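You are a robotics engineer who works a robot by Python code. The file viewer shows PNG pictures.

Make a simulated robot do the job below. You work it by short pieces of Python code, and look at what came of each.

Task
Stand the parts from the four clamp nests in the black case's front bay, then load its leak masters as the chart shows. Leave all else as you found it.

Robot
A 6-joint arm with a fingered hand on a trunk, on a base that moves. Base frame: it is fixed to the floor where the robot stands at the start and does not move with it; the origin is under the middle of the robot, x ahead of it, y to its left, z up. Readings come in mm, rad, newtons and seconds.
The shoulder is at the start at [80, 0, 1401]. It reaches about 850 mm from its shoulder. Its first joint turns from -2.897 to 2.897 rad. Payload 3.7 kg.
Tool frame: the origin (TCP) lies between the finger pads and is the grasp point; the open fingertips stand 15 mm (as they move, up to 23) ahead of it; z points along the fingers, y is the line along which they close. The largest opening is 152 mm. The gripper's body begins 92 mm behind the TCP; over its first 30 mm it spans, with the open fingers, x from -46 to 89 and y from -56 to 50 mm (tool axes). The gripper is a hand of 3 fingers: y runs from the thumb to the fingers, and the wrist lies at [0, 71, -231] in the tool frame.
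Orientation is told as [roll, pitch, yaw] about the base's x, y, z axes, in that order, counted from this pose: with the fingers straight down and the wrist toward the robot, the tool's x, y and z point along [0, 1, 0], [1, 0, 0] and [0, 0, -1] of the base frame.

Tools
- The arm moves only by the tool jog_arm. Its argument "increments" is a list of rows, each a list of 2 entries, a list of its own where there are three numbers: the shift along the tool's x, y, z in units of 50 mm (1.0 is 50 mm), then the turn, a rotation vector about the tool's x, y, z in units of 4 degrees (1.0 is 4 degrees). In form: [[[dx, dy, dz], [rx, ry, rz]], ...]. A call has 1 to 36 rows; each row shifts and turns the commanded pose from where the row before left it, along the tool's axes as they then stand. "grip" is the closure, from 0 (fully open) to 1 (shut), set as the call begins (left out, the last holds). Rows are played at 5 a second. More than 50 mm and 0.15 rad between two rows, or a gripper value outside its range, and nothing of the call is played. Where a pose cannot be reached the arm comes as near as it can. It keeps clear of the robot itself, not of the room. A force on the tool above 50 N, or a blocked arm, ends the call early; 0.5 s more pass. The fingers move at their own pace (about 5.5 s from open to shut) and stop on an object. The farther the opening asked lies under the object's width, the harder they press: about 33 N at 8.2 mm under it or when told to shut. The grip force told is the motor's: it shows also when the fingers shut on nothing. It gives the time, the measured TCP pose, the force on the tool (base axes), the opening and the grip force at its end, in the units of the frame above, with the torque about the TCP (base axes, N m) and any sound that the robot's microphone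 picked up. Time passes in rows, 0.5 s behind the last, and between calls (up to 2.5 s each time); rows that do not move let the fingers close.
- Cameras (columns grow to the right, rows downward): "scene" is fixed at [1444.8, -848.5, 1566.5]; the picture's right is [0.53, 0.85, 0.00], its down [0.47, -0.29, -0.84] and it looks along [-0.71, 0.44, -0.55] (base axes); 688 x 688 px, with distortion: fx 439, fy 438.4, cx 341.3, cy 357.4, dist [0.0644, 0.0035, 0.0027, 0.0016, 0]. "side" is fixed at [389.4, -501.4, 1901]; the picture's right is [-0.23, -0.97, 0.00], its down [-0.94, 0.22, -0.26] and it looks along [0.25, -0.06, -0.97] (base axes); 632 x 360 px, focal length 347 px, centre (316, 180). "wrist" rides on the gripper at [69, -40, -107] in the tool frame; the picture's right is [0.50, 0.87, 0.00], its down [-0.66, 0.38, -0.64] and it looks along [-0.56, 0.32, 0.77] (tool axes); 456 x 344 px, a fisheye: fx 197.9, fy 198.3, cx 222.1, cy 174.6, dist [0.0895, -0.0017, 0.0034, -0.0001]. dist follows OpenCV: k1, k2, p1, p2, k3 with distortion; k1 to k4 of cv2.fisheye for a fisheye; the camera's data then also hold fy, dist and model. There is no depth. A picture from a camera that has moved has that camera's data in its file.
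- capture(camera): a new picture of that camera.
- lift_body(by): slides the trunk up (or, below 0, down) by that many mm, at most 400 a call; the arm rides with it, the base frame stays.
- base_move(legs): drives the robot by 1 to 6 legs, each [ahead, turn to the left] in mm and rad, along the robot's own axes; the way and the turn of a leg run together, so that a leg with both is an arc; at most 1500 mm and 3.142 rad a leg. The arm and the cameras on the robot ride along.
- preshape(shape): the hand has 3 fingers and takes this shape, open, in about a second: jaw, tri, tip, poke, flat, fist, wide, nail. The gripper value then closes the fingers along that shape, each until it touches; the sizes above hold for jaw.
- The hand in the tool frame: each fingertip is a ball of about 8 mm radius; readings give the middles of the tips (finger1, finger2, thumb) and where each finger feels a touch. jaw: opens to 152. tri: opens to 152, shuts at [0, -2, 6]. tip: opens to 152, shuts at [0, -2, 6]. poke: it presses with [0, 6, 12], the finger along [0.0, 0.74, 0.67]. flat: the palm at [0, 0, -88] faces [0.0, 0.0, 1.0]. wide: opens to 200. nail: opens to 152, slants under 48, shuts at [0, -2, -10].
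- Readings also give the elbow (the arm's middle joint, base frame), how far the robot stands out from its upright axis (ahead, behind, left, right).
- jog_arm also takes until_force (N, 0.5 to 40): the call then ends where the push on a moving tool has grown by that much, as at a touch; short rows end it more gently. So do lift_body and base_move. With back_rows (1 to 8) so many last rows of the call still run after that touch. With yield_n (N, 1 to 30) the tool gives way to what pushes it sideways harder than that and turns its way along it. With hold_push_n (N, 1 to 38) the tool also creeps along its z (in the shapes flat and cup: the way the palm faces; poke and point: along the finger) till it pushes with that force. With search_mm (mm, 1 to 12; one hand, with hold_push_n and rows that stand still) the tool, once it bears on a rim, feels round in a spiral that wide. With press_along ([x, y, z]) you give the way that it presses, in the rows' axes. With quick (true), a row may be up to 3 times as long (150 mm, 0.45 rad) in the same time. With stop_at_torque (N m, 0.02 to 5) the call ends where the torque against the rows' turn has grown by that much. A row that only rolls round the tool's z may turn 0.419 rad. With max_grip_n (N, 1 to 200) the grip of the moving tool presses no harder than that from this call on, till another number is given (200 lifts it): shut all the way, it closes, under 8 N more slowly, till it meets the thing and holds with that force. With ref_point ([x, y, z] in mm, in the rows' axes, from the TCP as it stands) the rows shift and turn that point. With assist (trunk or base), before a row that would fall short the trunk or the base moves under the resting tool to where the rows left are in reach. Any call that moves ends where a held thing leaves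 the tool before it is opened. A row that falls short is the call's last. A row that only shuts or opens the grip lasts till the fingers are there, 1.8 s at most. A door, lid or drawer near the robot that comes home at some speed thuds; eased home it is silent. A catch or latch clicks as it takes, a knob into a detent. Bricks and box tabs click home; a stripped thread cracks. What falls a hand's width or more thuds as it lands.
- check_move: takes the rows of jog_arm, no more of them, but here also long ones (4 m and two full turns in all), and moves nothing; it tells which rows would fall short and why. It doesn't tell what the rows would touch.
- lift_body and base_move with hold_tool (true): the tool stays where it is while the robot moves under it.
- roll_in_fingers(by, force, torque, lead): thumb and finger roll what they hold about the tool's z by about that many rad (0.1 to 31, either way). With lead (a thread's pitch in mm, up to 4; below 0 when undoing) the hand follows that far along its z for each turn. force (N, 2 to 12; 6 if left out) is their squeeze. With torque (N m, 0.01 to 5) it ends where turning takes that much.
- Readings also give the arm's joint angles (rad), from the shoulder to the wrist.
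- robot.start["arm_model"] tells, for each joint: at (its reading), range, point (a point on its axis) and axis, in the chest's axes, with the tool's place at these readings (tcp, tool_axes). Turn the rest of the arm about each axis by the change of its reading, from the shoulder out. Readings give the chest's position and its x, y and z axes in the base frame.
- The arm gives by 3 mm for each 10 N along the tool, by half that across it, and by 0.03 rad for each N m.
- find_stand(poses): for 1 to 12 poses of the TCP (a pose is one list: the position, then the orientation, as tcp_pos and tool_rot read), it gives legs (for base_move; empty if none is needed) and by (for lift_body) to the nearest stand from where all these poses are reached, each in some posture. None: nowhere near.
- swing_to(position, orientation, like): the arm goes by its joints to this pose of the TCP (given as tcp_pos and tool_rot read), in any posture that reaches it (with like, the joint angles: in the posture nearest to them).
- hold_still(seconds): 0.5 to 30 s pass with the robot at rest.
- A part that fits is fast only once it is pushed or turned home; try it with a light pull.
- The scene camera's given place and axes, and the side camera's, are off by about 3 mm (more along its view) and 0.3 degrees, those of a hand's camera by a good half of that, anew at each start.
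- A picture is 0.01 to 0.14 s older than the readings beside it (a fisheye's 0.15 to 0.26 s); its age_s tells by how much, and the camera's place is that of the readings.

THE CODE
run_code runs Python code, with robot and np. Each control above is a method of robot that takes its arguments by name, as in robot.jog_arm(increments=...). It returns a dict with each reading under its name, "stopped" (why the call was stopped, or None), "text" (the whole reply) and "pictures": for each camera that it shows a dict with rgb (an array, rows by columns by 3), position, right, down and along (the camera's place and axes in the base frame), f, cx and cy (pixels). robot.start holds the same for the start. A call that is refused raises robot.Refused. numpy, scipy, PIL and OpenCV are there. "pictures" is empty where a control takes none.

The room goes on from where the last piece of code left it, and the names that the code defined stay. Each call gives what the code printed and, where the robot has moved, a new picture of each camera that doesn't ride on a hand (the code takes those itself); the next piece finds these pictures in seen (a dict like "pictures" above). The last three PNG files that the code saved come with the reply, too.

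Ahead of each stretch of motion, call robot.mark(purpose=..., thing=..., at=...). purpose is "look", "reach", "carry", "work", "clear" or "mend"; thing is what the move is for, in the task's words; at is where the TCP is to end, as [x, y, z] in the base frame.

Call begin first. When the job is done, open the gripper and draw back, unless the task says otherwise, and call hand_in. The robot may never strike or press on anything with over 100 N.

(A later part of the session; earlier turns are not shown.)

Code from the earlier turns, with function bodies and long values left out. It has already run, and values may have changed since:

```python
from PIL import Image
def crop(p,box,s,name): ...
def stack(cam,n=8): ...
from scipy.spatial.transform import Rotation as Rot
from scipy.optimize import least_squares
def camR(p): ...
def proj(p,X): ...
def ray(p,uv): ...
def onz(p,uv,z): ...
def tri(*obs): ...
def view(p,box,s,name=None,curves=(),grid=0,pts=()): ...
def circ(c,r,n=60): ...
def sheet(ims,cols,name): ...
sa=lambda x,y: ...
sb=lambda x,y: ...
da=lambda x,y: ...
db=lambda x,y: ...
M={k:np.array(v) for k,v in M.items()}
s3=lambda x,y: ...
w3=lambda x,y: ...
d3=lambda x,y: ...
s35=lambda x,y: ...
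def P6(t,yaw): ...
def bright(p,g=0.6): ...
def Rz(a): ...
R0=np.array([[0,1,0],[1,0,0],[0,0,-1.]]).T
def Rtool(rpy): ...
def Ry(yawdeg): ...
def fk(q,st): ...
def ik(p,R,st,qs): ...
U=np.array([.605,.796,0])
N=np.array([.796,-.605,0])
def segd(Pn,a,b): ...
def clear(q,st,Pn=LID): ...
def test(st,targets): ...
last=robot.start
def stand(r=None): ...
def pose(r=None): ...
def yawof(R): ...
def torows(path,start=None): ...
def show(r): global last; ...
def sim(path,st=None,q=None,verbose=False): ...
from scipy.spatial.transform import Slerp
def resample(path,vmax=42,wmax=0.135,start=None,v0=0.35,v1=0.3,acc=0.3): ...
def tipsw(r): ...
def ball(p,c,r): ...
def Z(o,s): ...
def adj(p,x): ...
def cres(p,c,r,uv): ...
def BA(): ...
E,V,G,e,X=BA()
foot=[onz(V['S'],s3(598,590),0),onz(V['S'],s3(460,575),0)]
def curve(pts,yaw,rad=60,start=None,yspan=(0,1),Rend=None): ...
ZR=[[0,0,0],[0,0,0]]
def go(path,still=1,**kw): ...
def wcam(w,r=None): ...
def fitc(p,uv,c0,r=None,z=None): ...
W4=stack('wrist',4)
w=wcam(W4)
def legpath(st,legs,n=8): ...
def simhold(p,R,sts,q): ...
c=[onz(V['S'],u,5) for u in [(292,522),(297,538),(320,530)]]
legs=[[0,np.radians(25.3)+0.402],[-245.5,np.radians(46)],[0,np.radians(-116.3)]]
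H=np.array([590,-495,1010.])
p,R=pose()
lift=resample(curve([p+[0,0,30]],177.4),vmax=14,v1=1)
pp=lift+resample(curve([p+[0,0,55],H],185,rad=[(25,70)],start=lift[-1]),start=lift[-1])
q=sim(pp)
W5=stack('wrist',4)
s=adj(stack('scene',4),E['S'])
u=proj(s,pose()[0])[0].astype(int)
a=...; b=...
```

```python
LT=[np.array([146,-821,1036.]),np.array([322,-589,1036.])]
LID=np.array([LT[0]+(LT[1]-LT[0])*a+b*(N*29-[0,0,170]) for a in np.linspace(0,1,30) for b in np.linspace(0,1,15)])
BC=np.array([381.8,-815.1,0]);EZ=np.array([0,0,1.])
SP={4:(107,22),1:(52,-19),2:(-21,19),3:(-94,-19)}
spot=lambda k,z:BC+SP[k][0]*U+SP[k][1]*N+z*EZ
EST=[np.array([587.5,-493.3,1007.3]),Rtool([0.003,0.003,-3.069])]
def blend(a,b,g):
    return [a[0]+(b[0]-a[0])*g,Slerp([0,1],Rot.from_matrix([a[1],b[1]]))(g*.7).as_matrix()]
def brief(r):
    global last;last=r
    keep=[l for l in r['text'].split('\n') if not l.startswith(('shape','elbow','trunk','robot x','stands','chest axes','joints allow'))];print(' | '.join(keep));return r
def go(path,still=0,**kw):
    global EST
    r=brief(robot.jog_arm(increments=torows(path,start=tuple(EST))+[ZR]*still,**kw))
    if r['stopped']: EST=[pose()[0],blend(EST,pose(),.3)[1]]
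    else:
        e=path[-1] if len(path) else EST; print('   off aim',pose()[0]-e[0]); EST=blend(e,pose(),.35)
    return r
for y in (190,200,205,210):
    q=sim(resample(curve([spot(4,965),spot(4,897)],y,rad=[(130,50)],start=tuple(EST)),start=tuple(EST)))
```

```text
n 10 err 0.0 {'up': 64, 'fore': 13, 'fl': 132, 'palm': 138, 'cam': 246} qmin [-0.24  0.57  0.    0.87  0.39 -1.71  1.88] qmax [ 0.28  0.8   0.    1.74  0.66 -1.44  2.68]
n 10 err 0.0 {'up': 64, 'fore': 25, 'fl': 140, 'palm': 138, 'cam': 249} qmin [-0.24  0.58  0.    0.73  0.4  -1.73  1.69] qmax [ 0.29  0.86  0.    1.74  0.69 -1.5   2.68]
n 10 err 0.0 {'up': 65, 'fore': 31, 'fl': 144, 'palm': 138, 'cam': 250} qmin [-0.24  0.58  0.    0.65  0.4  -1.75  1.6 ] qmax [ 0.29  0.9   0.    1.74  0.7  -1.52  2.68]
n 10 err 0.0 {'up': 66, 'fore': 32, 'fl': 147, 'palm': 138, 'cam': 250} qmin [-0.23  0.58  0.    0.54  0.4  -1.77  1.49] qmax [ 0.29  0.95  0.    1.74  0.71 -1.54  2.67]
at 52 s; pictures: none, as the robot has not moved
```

```python
def plan(pts,yaw,rad=60,start=None,yspan=(0,1),**kw):
    start=start or tuple(EST); return resample(curve(pts,yaw,rad=rad,start=start,yspan=yspan),start=start,**kw)
robot.mark(purpose='carry',thing='part from clamp nest 4 to the front bay',at=spot(4,897).tolist())
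pp=plan([spot(4,970),spot(4,912)],205,rad=[(130,50)],yspan=(0,.85));sim(pp)
go(pp,still=1)
W6=stack('wrist',6);w6=wcam(W6)
bay=np.array([BC+a*143*U+b*68*N+874*EZ for a,b in [(1,1),(1,-1),(-1,-1),(-1,1),(1,1)]]);bay=np.concatenate([np.linspace(bay[i],bay[i+1],20) for i in range(4)])
view(bright(w6,.7),(0,0,456,344),3,'a.png',curves=[bay]+[circ(X[k],15) for k in M]+[(circ(X[k]-17*EZ,35),'white') for k in M])
Image.fromarray(W6['rgb']).rotate(180).resize((1368,1032),Image.LANCZOS).save('b.png')
s=robot.capture(camera='scene')['pictures']['scene'];view(s,(50,200,300,430),4.5,'c.png')
```

```text
n 10 err 0.0 {'up': 65, 'fore': 34, 'fl': 149, 'palm': 141, 'cam': 252} qmin [-0.24  0.58  0.    0.73  0.4  -1.78  1.64] qmax [ 0.29  0.89  0.    1.74  0.7  -1.58  2.68]
time: 55.1 | tcp_pos: [465.2, -745.9, 914.6] | tool_rot: [-0.001, -0.003, -2.709] | force: [0.5, 0.8, -1.0] | wrist_torque: [0.0, 0.02, 0.01] | width: 23.7 | finger_force: 14.2 | fingertips: [[15.6, 9.0, 5.6], [-19.3, 11.4, 5.7], [-0.5, -19.6, 6.5]] | touch: [[10.8, 6.3, 6.2], [-14.9, 8.8, 5.8], [-1.3, -14.2, 6.0]] | joint angles: [0.288, 0.908, 0.0, 0.705, 0.696, -1.569, 1.641] | chest position: [85.9, -229.5, 1351.0]
   off aim [ 1.153 -2.662  2.6  ]
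at 55 s; pictures: scene, side, a.png, b.png, c.png
```

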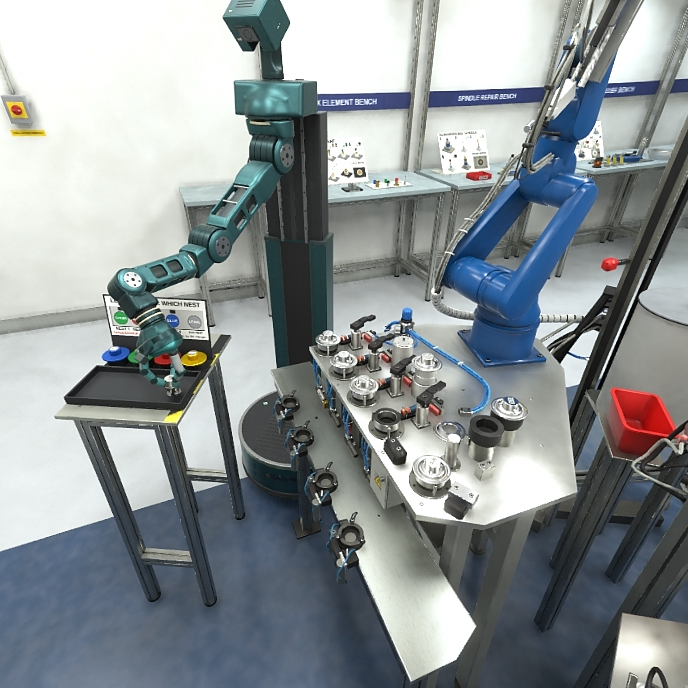

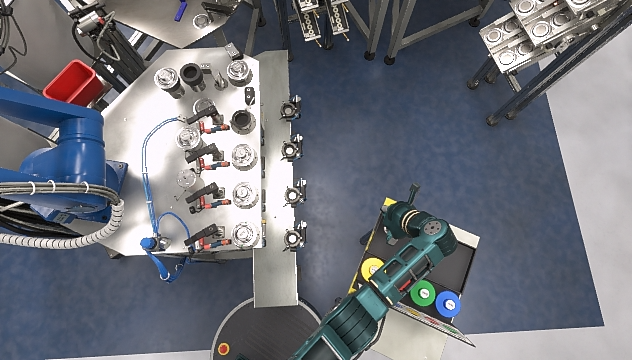

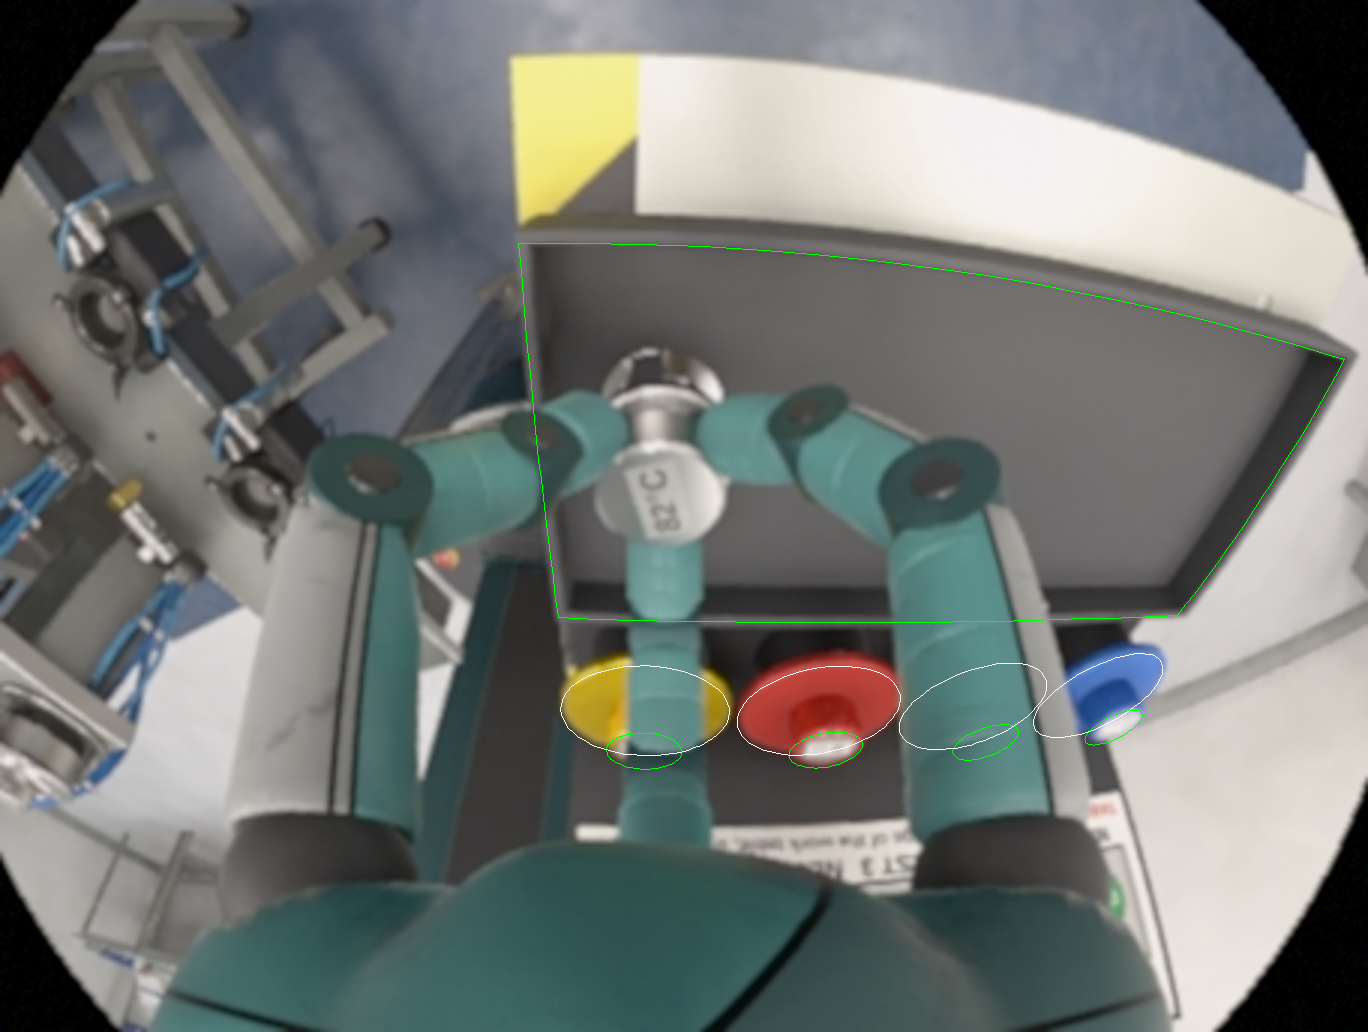

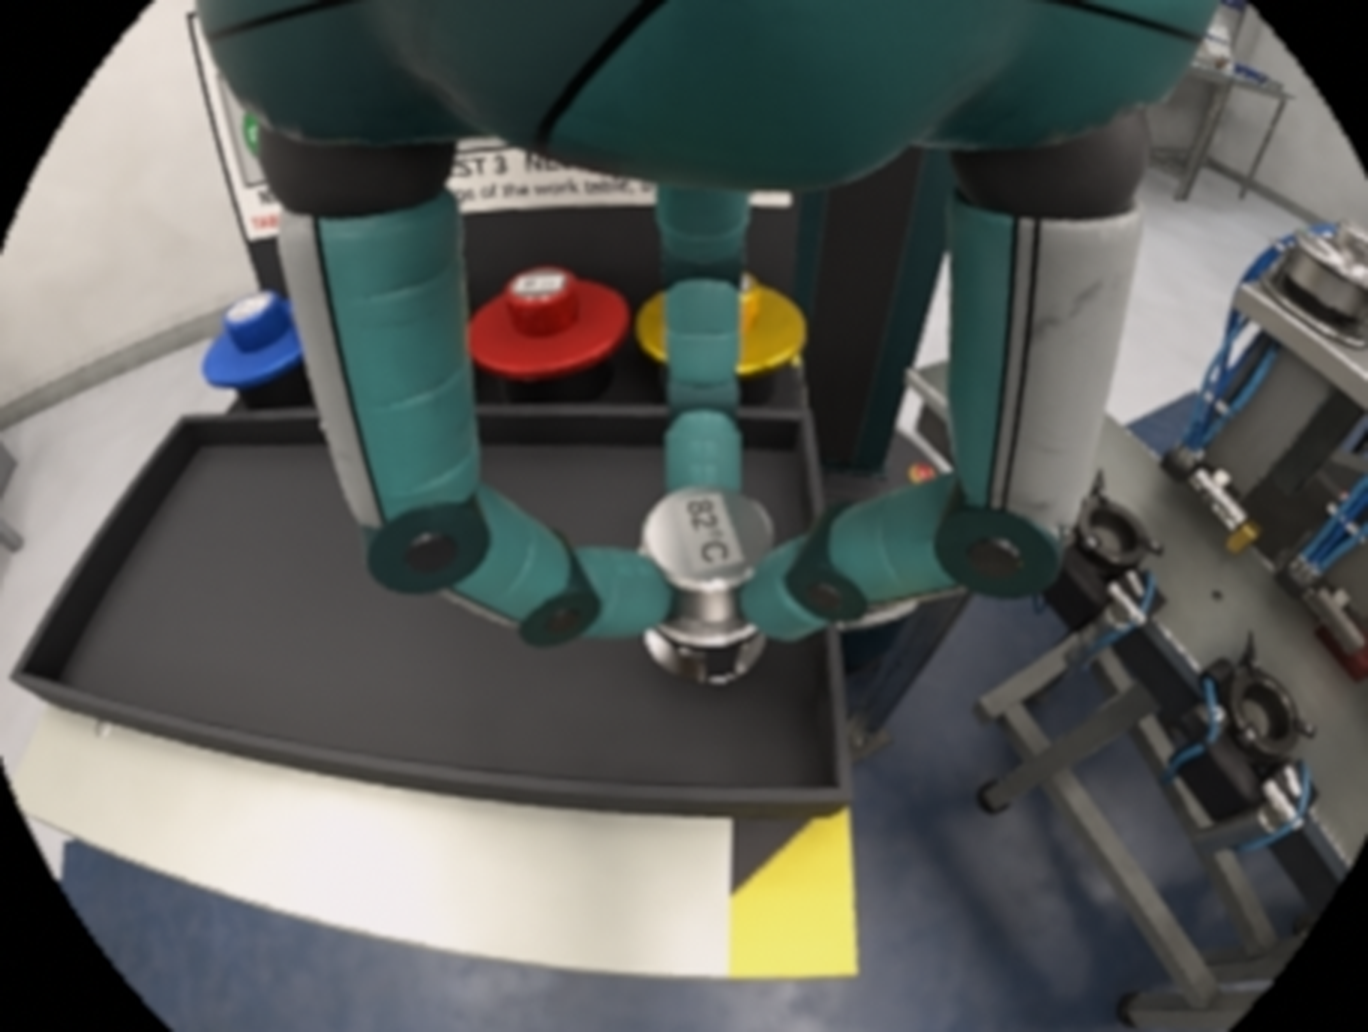

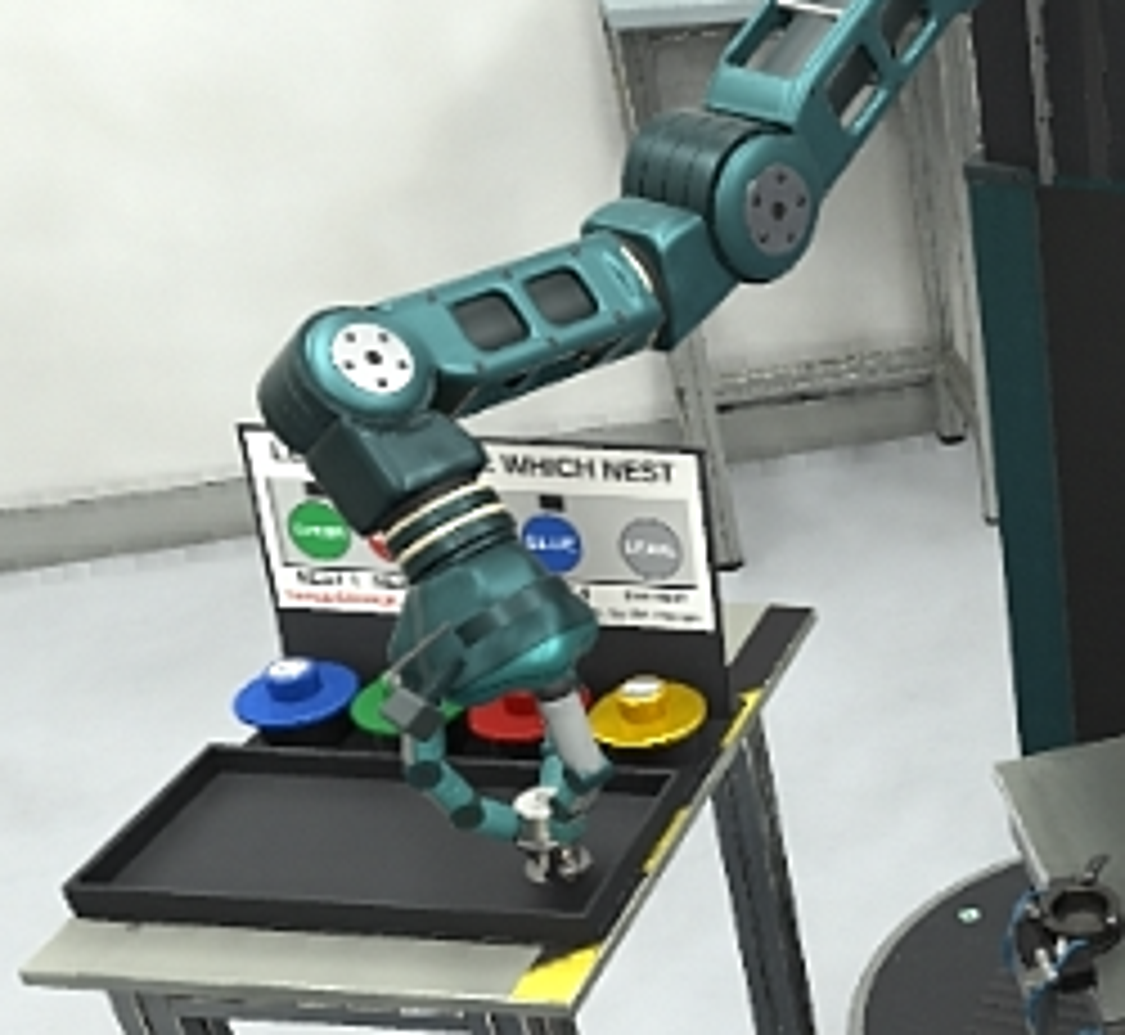

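```python
BC=BC+2*N
def down(z,step=4,xy=None,yaw=None):
    p,R=EST;t=np.r_[p[:2] if xy is None else xy,z];n=int(np.ceil(np.linalg.norm(t-p)/step));R2=Ry(yawof(R) if yaw is None else yaw)
    return [(p+(t-p)*i/n,R2) for i in range(1,n+1)]
go(down(888),until_force=3)
print(last['stopped'])
s=robot.capture(camera='scene')['pictures']['scene'];view(s,(130,350,210,420),10,'c.png')
```

```text
time: 56.5 | tcp_pos: [464.3, -744.4, 901.1] | tool_rot: [-0.001, -0.001, -2.709] | force: [-0.2, -0.1, -0.4] | wrist_torque: [-0.01, 0.0, 0.02] | width: 23.4 | finger_force: 15.8 | fingertips: [[15.6, 9.0, 5.6], [-19.3, 11.4, 5.7], [-0.5, -19.6, 6.5]] | touch: [[11.0, 5.8, 5.6], [-15.2, 8.0, 5.6], [-0.1, -14.7, 5.9]] | joint angles: [0.29, 0.901, 0.0, 0.675, 0.696, -1.541, 1.616] | chest position: [86.0, -229.5, 1351.0] | stopped in row 5: the force on the tool changed by as much as was asked; the commanded pose now lies on the row's line, as far along as the tool got
stopped in row 5: the force on the tool changed by as much as was asked; the commanded pose now lies on the row's line, as far along as the tool got
at 57 s; pictures: scene, side, c.png
```

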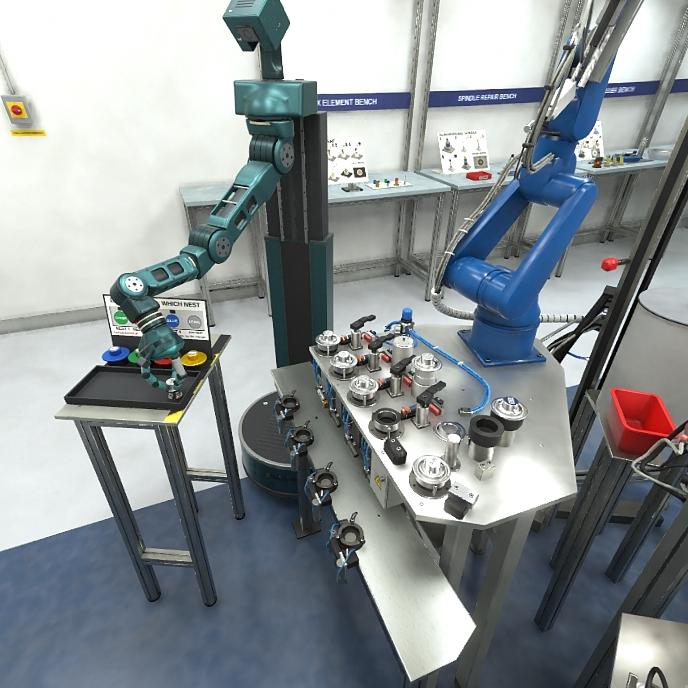

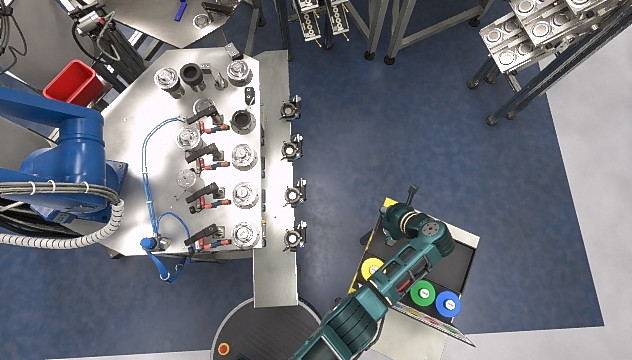

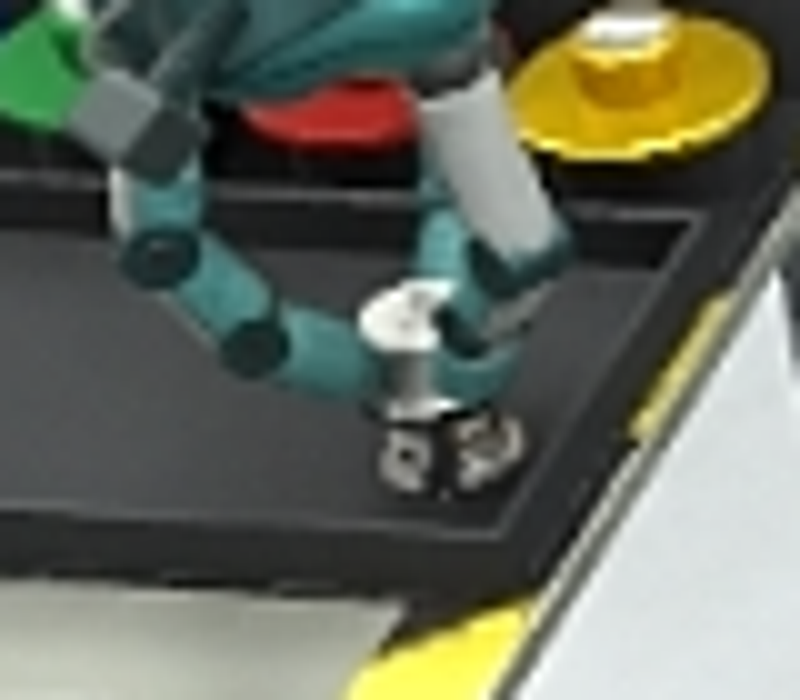

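```python
print(*tri((V['S'],sa(290,549)),(w6,w3(1168,585))))
print(*tri((V['S'],sa(280,512)),(w6,w3(1183,615))))
print(*tri((V['S'],sa(765,860)),(w6,w3(510,56))))
print('foot',fitc(w6,[w3(*q) for q in [(604,385),(625,357),(662,346),(700,357),(724,387)]],[465,-745,873],z=873),fitc(w6,[w3(*q) for q in [(604,385),(625,357),(662,346),(700,357),(724,387)]],[465,-745,873],z=870))
```

```text
[ 244.697 -891.378  859.207] [array([0.05, 0.17]), array([0.14, 0.3 ])]
[ 238.877 -890.354  875.197] [array([0.05, 0.39]), array([0.21, 0.72])]
[ 561.086 -765.074  851.168] [array([-0.23,  0.11]), array([-0.56,  0.48])]
foot (array([ 464.36, -744.68,  873.  ]), np.float64(17.63), np.float64(0.11)) (array([ 463.04, -743.73,  870.  ]), np.float64(17.99), np.float64(0.11))
at 57 s; pictures: none, as the robot has not moved
```

```python
NE={1:np.array([536.3,-331.5,957]),2:np.array([650,-351,957]),3:np.array([764.5,-367.8,957]),4:np.array([880.3,-385,957])}
def release(thing):
    robot.mark(purpose='clear',thing=thing,at=(EST[0]+30*EZ).tolist()); go([],still=1,grip=0.68)
def look(c,name='b.png',extra=(),fl=19,box=(140,50,310,220)):
    global w,Wl
    Wl=stack('wrist',4);w=wcam(Wl);p=pose()[0];c=np.r_[p[:2],c[2]]
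    view(w,box,6,name,curves=[circ(c,15),(circ(c-fl*EZ,35),'red')]+[(circ(np.r_[p[:2],z],r),'yellow') for z,r in extra],grid=10)
z6=Z((140,50),6)
release('part from clamp nest 4')
p=EST[0];t=NE[3]
pp=plan([p+85*EZ,t+55*EZ,t+27*EZ],195,rad=[(60,130),(90,25)],yspan=(.1,.9));sim(pp)
robot.mark(purpose='reach',thing='part in clamp nest 3',at=t.tolist())
go(pp,still=2,grip=0.63)
look(t,extra=[(905,40.6)])
```

```text
time: 58.0 | tcp_pos: [464.2, -744.3, 901.0] | tool_rot: [-0.001, -0.003, -2.709] | force: [0.0, -0.2, -0.5] | mean force: [-0.06, 0.1, 0.84] | wrist_torque: [0.01, 0.01, -0.01] | width: 47.4 | finger_force: 0.1 | fingertips: [[28.4, 16.1, 6.5], [-28.4, 17.3, 6.2], [-0.9, -32.5, 6.8]] | joint angles: [0.29, 0.901, 0.0, 0.674, 0.696, -1.541, 1.616] | chest position: [86.0, -229.5, 1351.0]
   off aim [-0.1  0.1 -0.1]
n 15 err 0.0 {'up': 69, 'fore': 40, 'fl': 153, 'palm': 143, 'cam': 256} qmin [-0.62  0.75  0.    0.76  0.3  -1.77  1.67] qmax [ 0.29  0.96  0.    1.36  0.7  -1.18  2.69]
time: 61.4 | tcp_pos: [764.5, -367.1, 984.6] | tool_rot: [-0.002, -0.003, -2.881] | force: [0.3, 0.1, -0.7] | mean force: [0.24, -0.1, -0.12] | wrist_torque: [0.0, 0.02, 0.0] | width: 54.3 | finger_force: 0.0 | fingertips: [[31.6, 18.7, 6.1], [-32.2, 18.0, 6.3], [0.4, -36.6, 7.0]] | joint angles: [-0.618, 0.962, 0.0, 0.864, 0.298, -1.194, 2.684] | chest position: [86.2, -229.4, 1351.0]
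   off aim [0.  0.7 0.6]
at 61 s; pictures: scene, side, b.png
```

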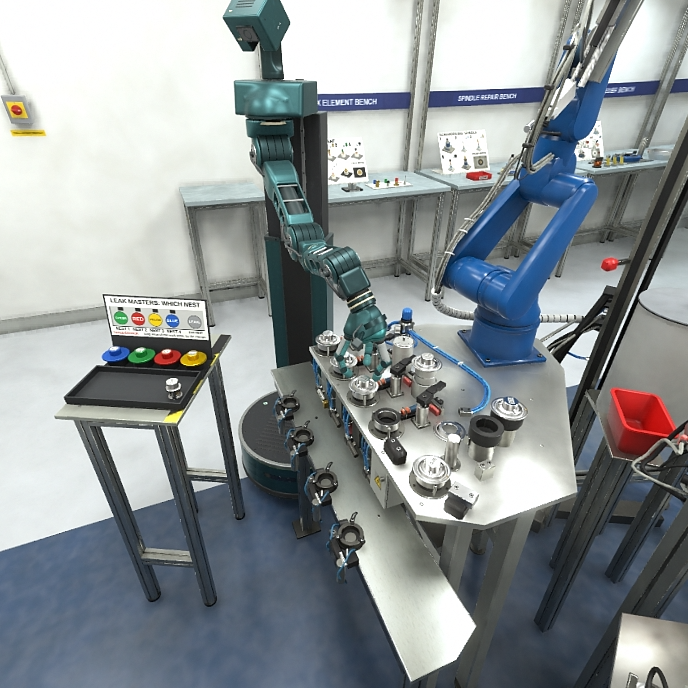

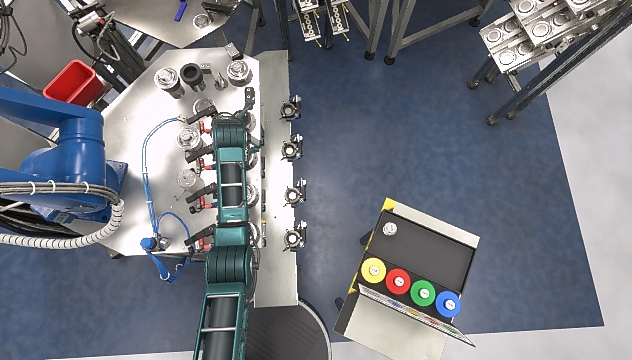

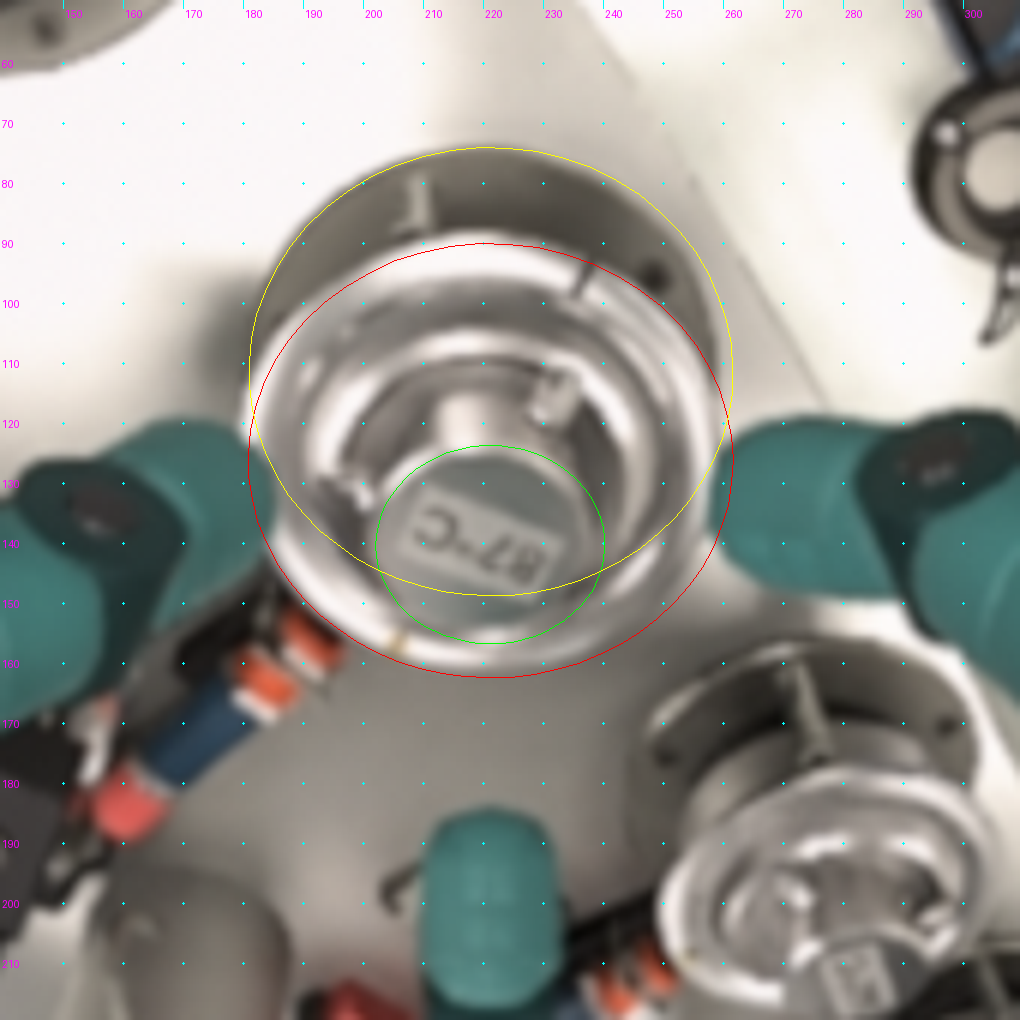

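```python
def held(r=None):
    r=r or last;T=np.array(r['fingertips'])[:,:2]
    c=least_squares(lambda x:np.linalg.norm(T-x[:2],axis=1)-x[2],[0,0,20]).x;p,R=pose(r);print('held centre (tool)',c,'base',p+R@np.r_[c[:2],0]);return np.r_[c[:2],0]
def grasp(dxy,z):
    p=EST[0];t=np.r_[p[:2]+dxy,z]
    go(plan([t],round(yawof(EST[1])),vmax=12),grip=0.69)
    go([],still=1,grip=1.0,max_grip_n=20);return held()
h=grasp([1.0,0.7],957.3)
look(NE[3],extra=[(905,40.6)]);GR={3:(Wl,last,EST[0].copy(),h)}
```

```text
time: 62.6 | tcp_pos: [764.1, -364.1, 959.6] | tool_rot: [-0.002, -0.003, -2.881] | force: [-0.6, 0.4, 0.0] | wrist_torque: [0.02, 0.04, -0.01] | width: 47.3 | finger_force: 0.0 | fingertips: [[28.0, 16.1, 6.4], [-27.2, 15.3, 5.3], [-0.5, -32.6, 6.2]] | joint angles: [-0.621, 0.949, 0.0, 0.789, 0.309, -1.108, 2.658] | chest position: [86.2, -229.2, 1351.0]
   off aim [-1.4    2.755  2.3  ]
time: 64.1 | tcp_pos: [764.5, -365.7, 957.2] | tool_rot: [-0.002, -0.003, -2.881] | force: [0.1, 0.5, -0.5] | mean force: [-0.15, -0.07, 0.09] | wrist_torque: [-0.02, 0.02, -0.03] | width: 24.2 | finger_force: 20.2 | fingertips: [[16.9, 10.8, 4.8], [-16.4, 10.2, 5.6], [0.9, -19.6, 4.7]] | touch: [[12.5, 6.6, 6.0], [-12.9, 7.6, 6.0], [-0.9, -13.3, 6.4]] | joint angles: [-0.621, 0.948, 0.0, 0.789, 0.309, -1.108, 2.658] | chest position: [86.3, -229.4, 1351.0]
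   off aim [-0.51   0.191 -0.905]
held centre (tool) [ 0.438  0.054 19.659] base [ 764.561 -366.137  957.199]
at 64 s; pictures: scene, side, b.png
```

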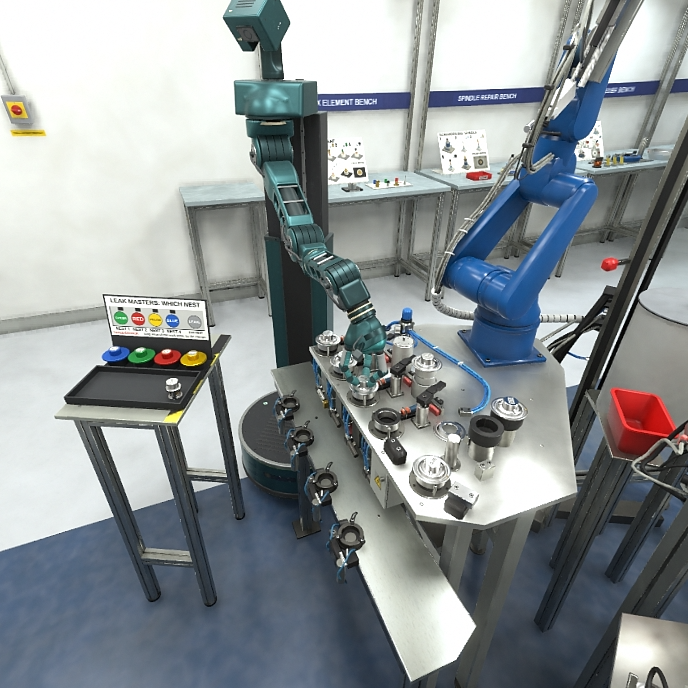

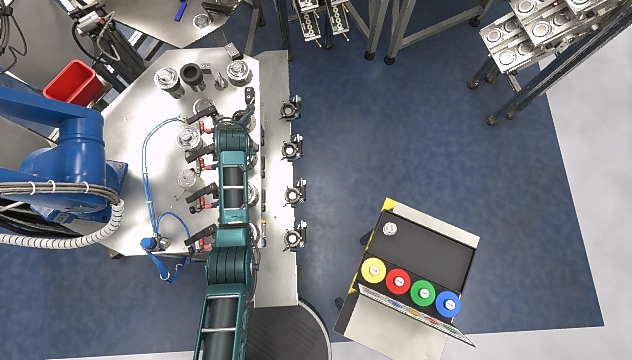

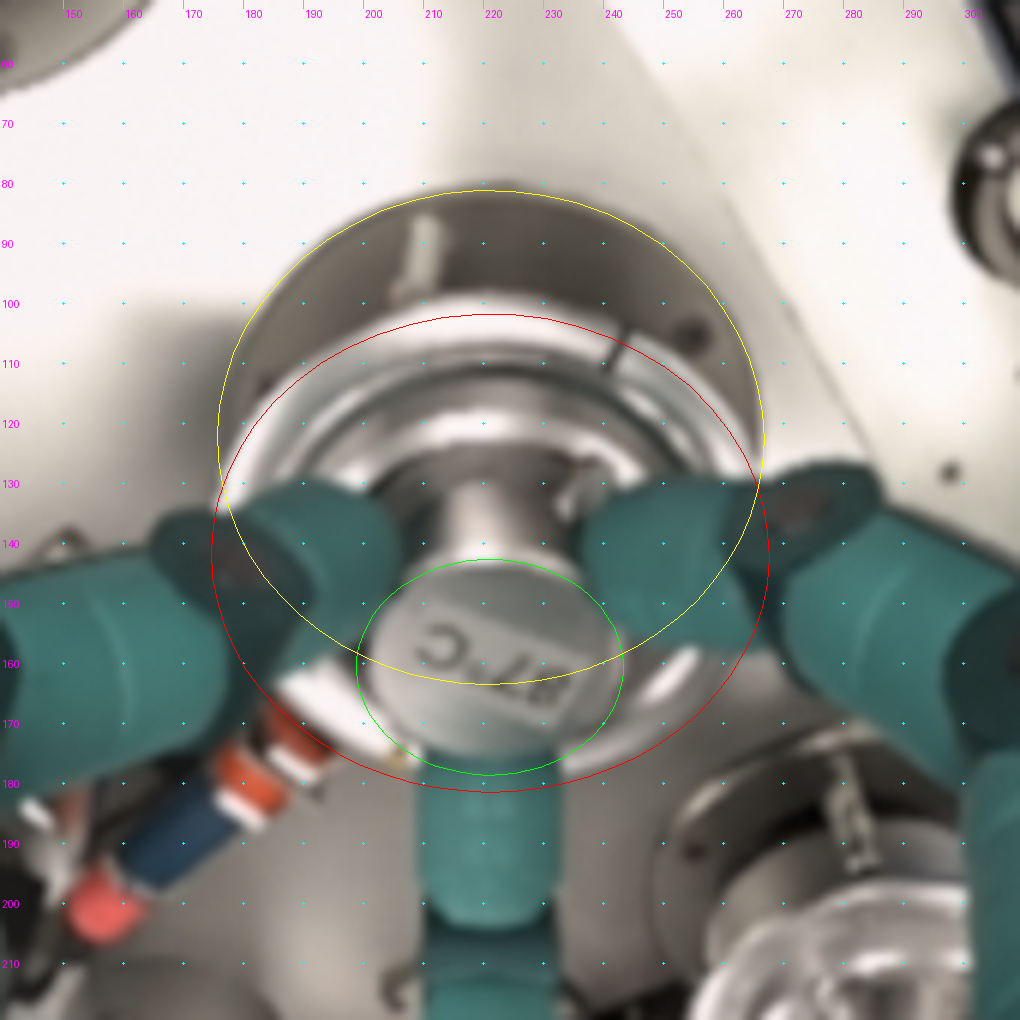

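```python
NE[3][:2]=[764.8,-366.3]
def carry(t,yaw,zup,zover,zend,via=()):
    p,R=EST;y0=round(yawof(R))
    lift=plan([p+28*EZ],y0,vmax=14,v1=1)
    pts=[np.r_[p[:2],zup]]+list(via)+[np.r_[t[:2],zover],np.r_[t[:2],zend]]
    return lift+plan(pts,yaw,rad=[(60,90)]+[100]*len(via)+[(100,55)],start=lift[-1],yspan=(.08,.88))
pp=carry(spot(3,0),130,1020,985,914);sim(pp);sim([(spot(3,900),Ry(130))])
```

```text
n 23 err 0.0 {'up': 68, 'fore': 29, 'fl': 91, 'palm': 101, 'cam': 160} qmin [-0.62  0.63  0.    0.71  0.25 -1.61  2.57] qmax [ 0.55  0.96  0.    1.62  0.35 -1.    2.82]
n 1 err 0.0 {'up': 104, 'fore': 35, 'fl': 82, 'palm': 99, 'cam': 158} qmin [ 0.55  0.92  0.    0.63  0.37 -0.94  2.54] qmax [ 0.55  0.92  0.    0.63  0.37 -0.94  2.54]
at 64 s; pictures: none, as the robot has not moved
```

```python
robot.mark(purpose='carry',thing='part from clamp nest 3 to the front bay',at=spot(3,903).tolist())
go(pp,still=1)
def bayview():
    global w,Wl
    Wl=stack('wrist',4);w=wcam(Wl);p=pose()[0]
    b=np.array([BC+a*139*U+b*66*N+875*EZ for a,b in [(1,1),(1,-1),(-1,-1),(-1,1),(1,1)]]);b=np.concatenate([np.linspace(b[i],b[i+1],20) for i in range(4)])
    view(bright(w,.7),(0,0,456,344),3,'a.png',curves=[b,(circ(np.r_[p[:2],882],35),'red')]+[circ(X[k],15) for k in M]+[(circ(X[k]-17*EZ,35),'white') for k in M]);print('u,n',(p-BC)@U,(p-BC)@N)
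bayview()
```

```text
time: 69.4 | tcp_pos: [313.6, -883.5, 913.1] | tool_rot: [-0.002, 0.0, 2.274] | force: [0.2, 0.6, -1.0] | wrist_torque: [0.01, -0.04, 0.04] | width: 24.2 | finger_force: 20.2 | fingertips: [[16.9, 10.8, 4.8], [-16.4, 10.2, 5.6], [0.9, -19.6, 4.7]] | touch: [[13.1, 6.7, 6.2], [-12.5, 8.5, 6.6], [-0.3, -15.3, 5.2]] | joint angles: [0.548, 0.935, 0.0, 0.646, 0.365, -0.972, 2.557] | chest position: [85.8, -229.6, 1351.0]
   off aim [ 2.202 -3.861 -0.9  ]
u,n -95.70739999999994 -14.904482000000021
at 69 s; pictures: scene, side, a.png
```

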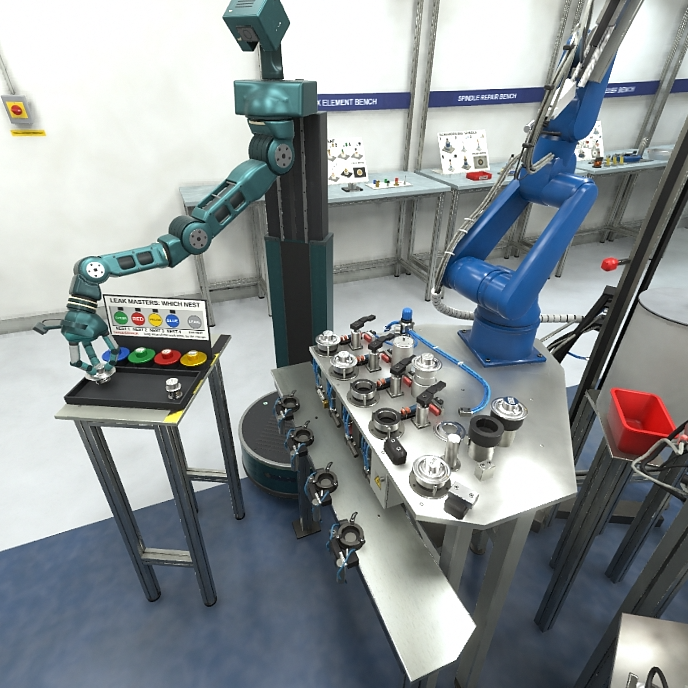

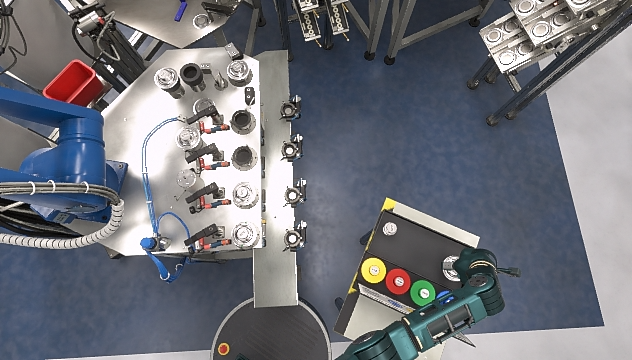

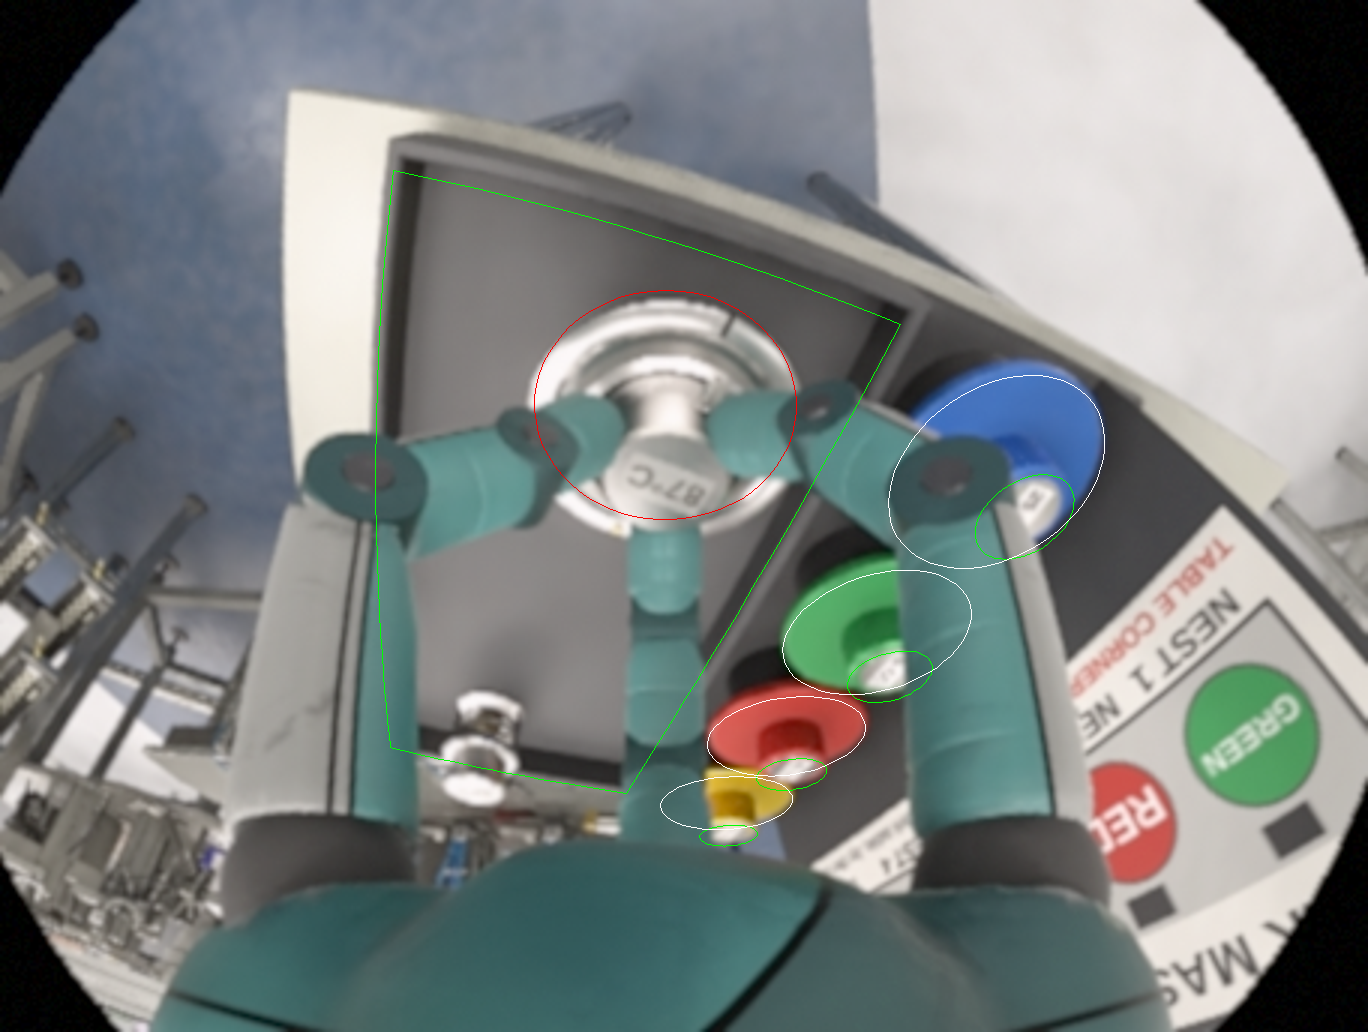

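```python
W7,w7=Wl,w
def setdown(zmin=893,zok=908,xy=None):
    go(down(zmin,xy=xy),until_force=3); ok=bool(last['stopped']) and last['tcp_pos'][2]<zok; print('down ok',ok); return ok
def tonest(k,yaw,via=(),zover=55):
    p=EST[0];t=NE[k]
    pp=plan([p+85*EZ]+list(via)+[t+zover*EZ,t+27*EZ],yaw,rad=[(60,110)]+[100]*len(via)+[(90,25)],yspan=(.1,.9));sim(pp)
    robot.mark(purpose='reach',thing='part in clamp nest %d'%k,at=t.tolist());return pp
if setdown():
    release('part from clamp nest 3')
    pp=tonest(2,195,via=[[500,-735,1005]])
```

```text
time: 70.8 | tcp_pos: [312.9, -880.7, 904.6] | tool_rot: [-0.002, -0.001, 2.274] | force: [-0.1, 0.1, -0.4] | wrist_torque: [-0.02, 0.01, -0.02] | width: 24.2 | finger_force: 19.8 | fingertips: [[16.9, 10.8, 4.8], [-16.4, 10.2, 5.6], [0.9, -19.6, 4.7]] | touch: [[12.9, 7.0, 6.2], [-11.9, 7.0, 5.1], [-1.2, -14.3, 6.0]] | joint angles: [0.548, 0.925, 0.0, 0.632, 0.37, -0.949, 2.546] | chest position: [86.0, -229.8, 1351.0] | stopped in row 5: the force on the tool changed by as much as was asked; the commanded pose now lies on the row's line, as far along as the tool got
down ok True
time: 72.2 | tcp_pos: [312.9, -880.5, 904.6] | tool_rot: [-0.002, 0.0, 2.274] | force: [-0.5, -0.6, 0.4] | mean force: [-0.1, -0.07, 0.01] | wrist_torque: [0.01, 0.01, 0.01] | width: 48.4 | finger_force: 0.0 | fingertips: [[27.6, 15.3, 5.9], [-27.9, 16.5, 5.4], [0.3, -32.8, 6.1]] | joint angles: [0.548, 0.925, 0.0, 0.632, 0.372, -0.948, 2.545] | chest position: [85.9, -229.5, 1351.0]
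   off aim [0.  0.2 0. ]
n 19 err 0.0 {'up': 64, 'fore': 45, 'fl': 98, 'palm': 105, 'cam': 164} qmin [-0.61  0.58  0.    0.74  0.28 -1.71  2.59] qmax [ 0.55  0.91  0.    1.72  0.4  -1.04  2.79]
at 72 s; pictures: scene, side
```

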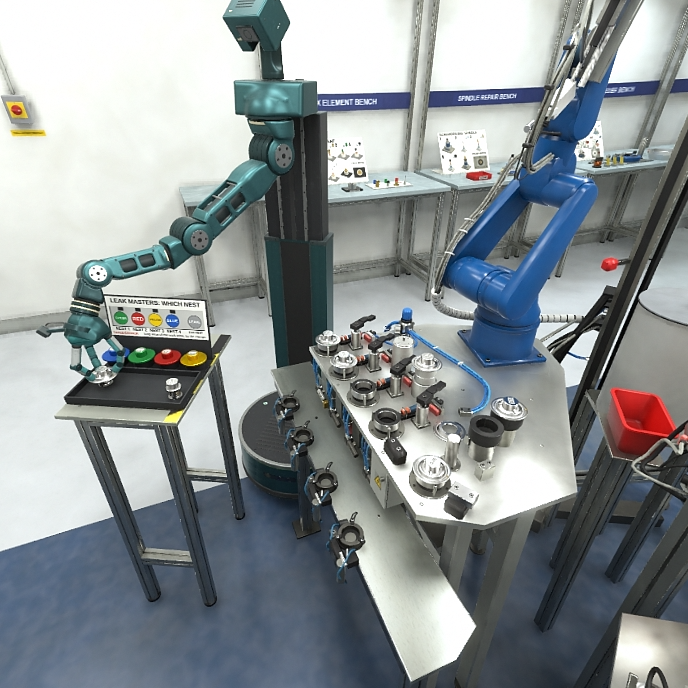

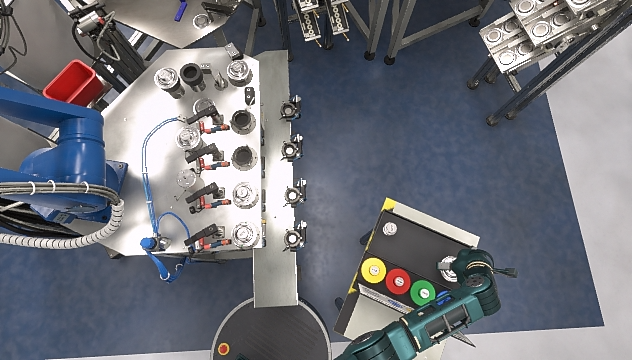

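```python
go(pp,still=2,grip=0.63)
look(NE[2],extra=[(905,40.6)])
```

```text
time: 76.5 | tcp_pos: [650.1, -352.4, 982.8] | tool_rot: [0.004, 0.002, -2.881] | force: [0.6, -0.2, -0.2] | mean force: [0.22, -0.15, 0.06] | wrist_torque: [0.01, -0.03, 0.02] | width: 55.5 | finger_force: 0.0 | fingertips: [[31.4, 18.5, 5.3], [-30.3, 18.0, 6.1], [0.4, -36.0, 5.6]] | joint angles: [-0.607, 0.581, 0.0, 1.63, 0.281, -1.562, 2.786] | chest position: [86.0, -229.4, 1351.0]
   off aim [ 0.1 -1.4 -1.2]
at 77 s; pictures: scene, side, b.png
```

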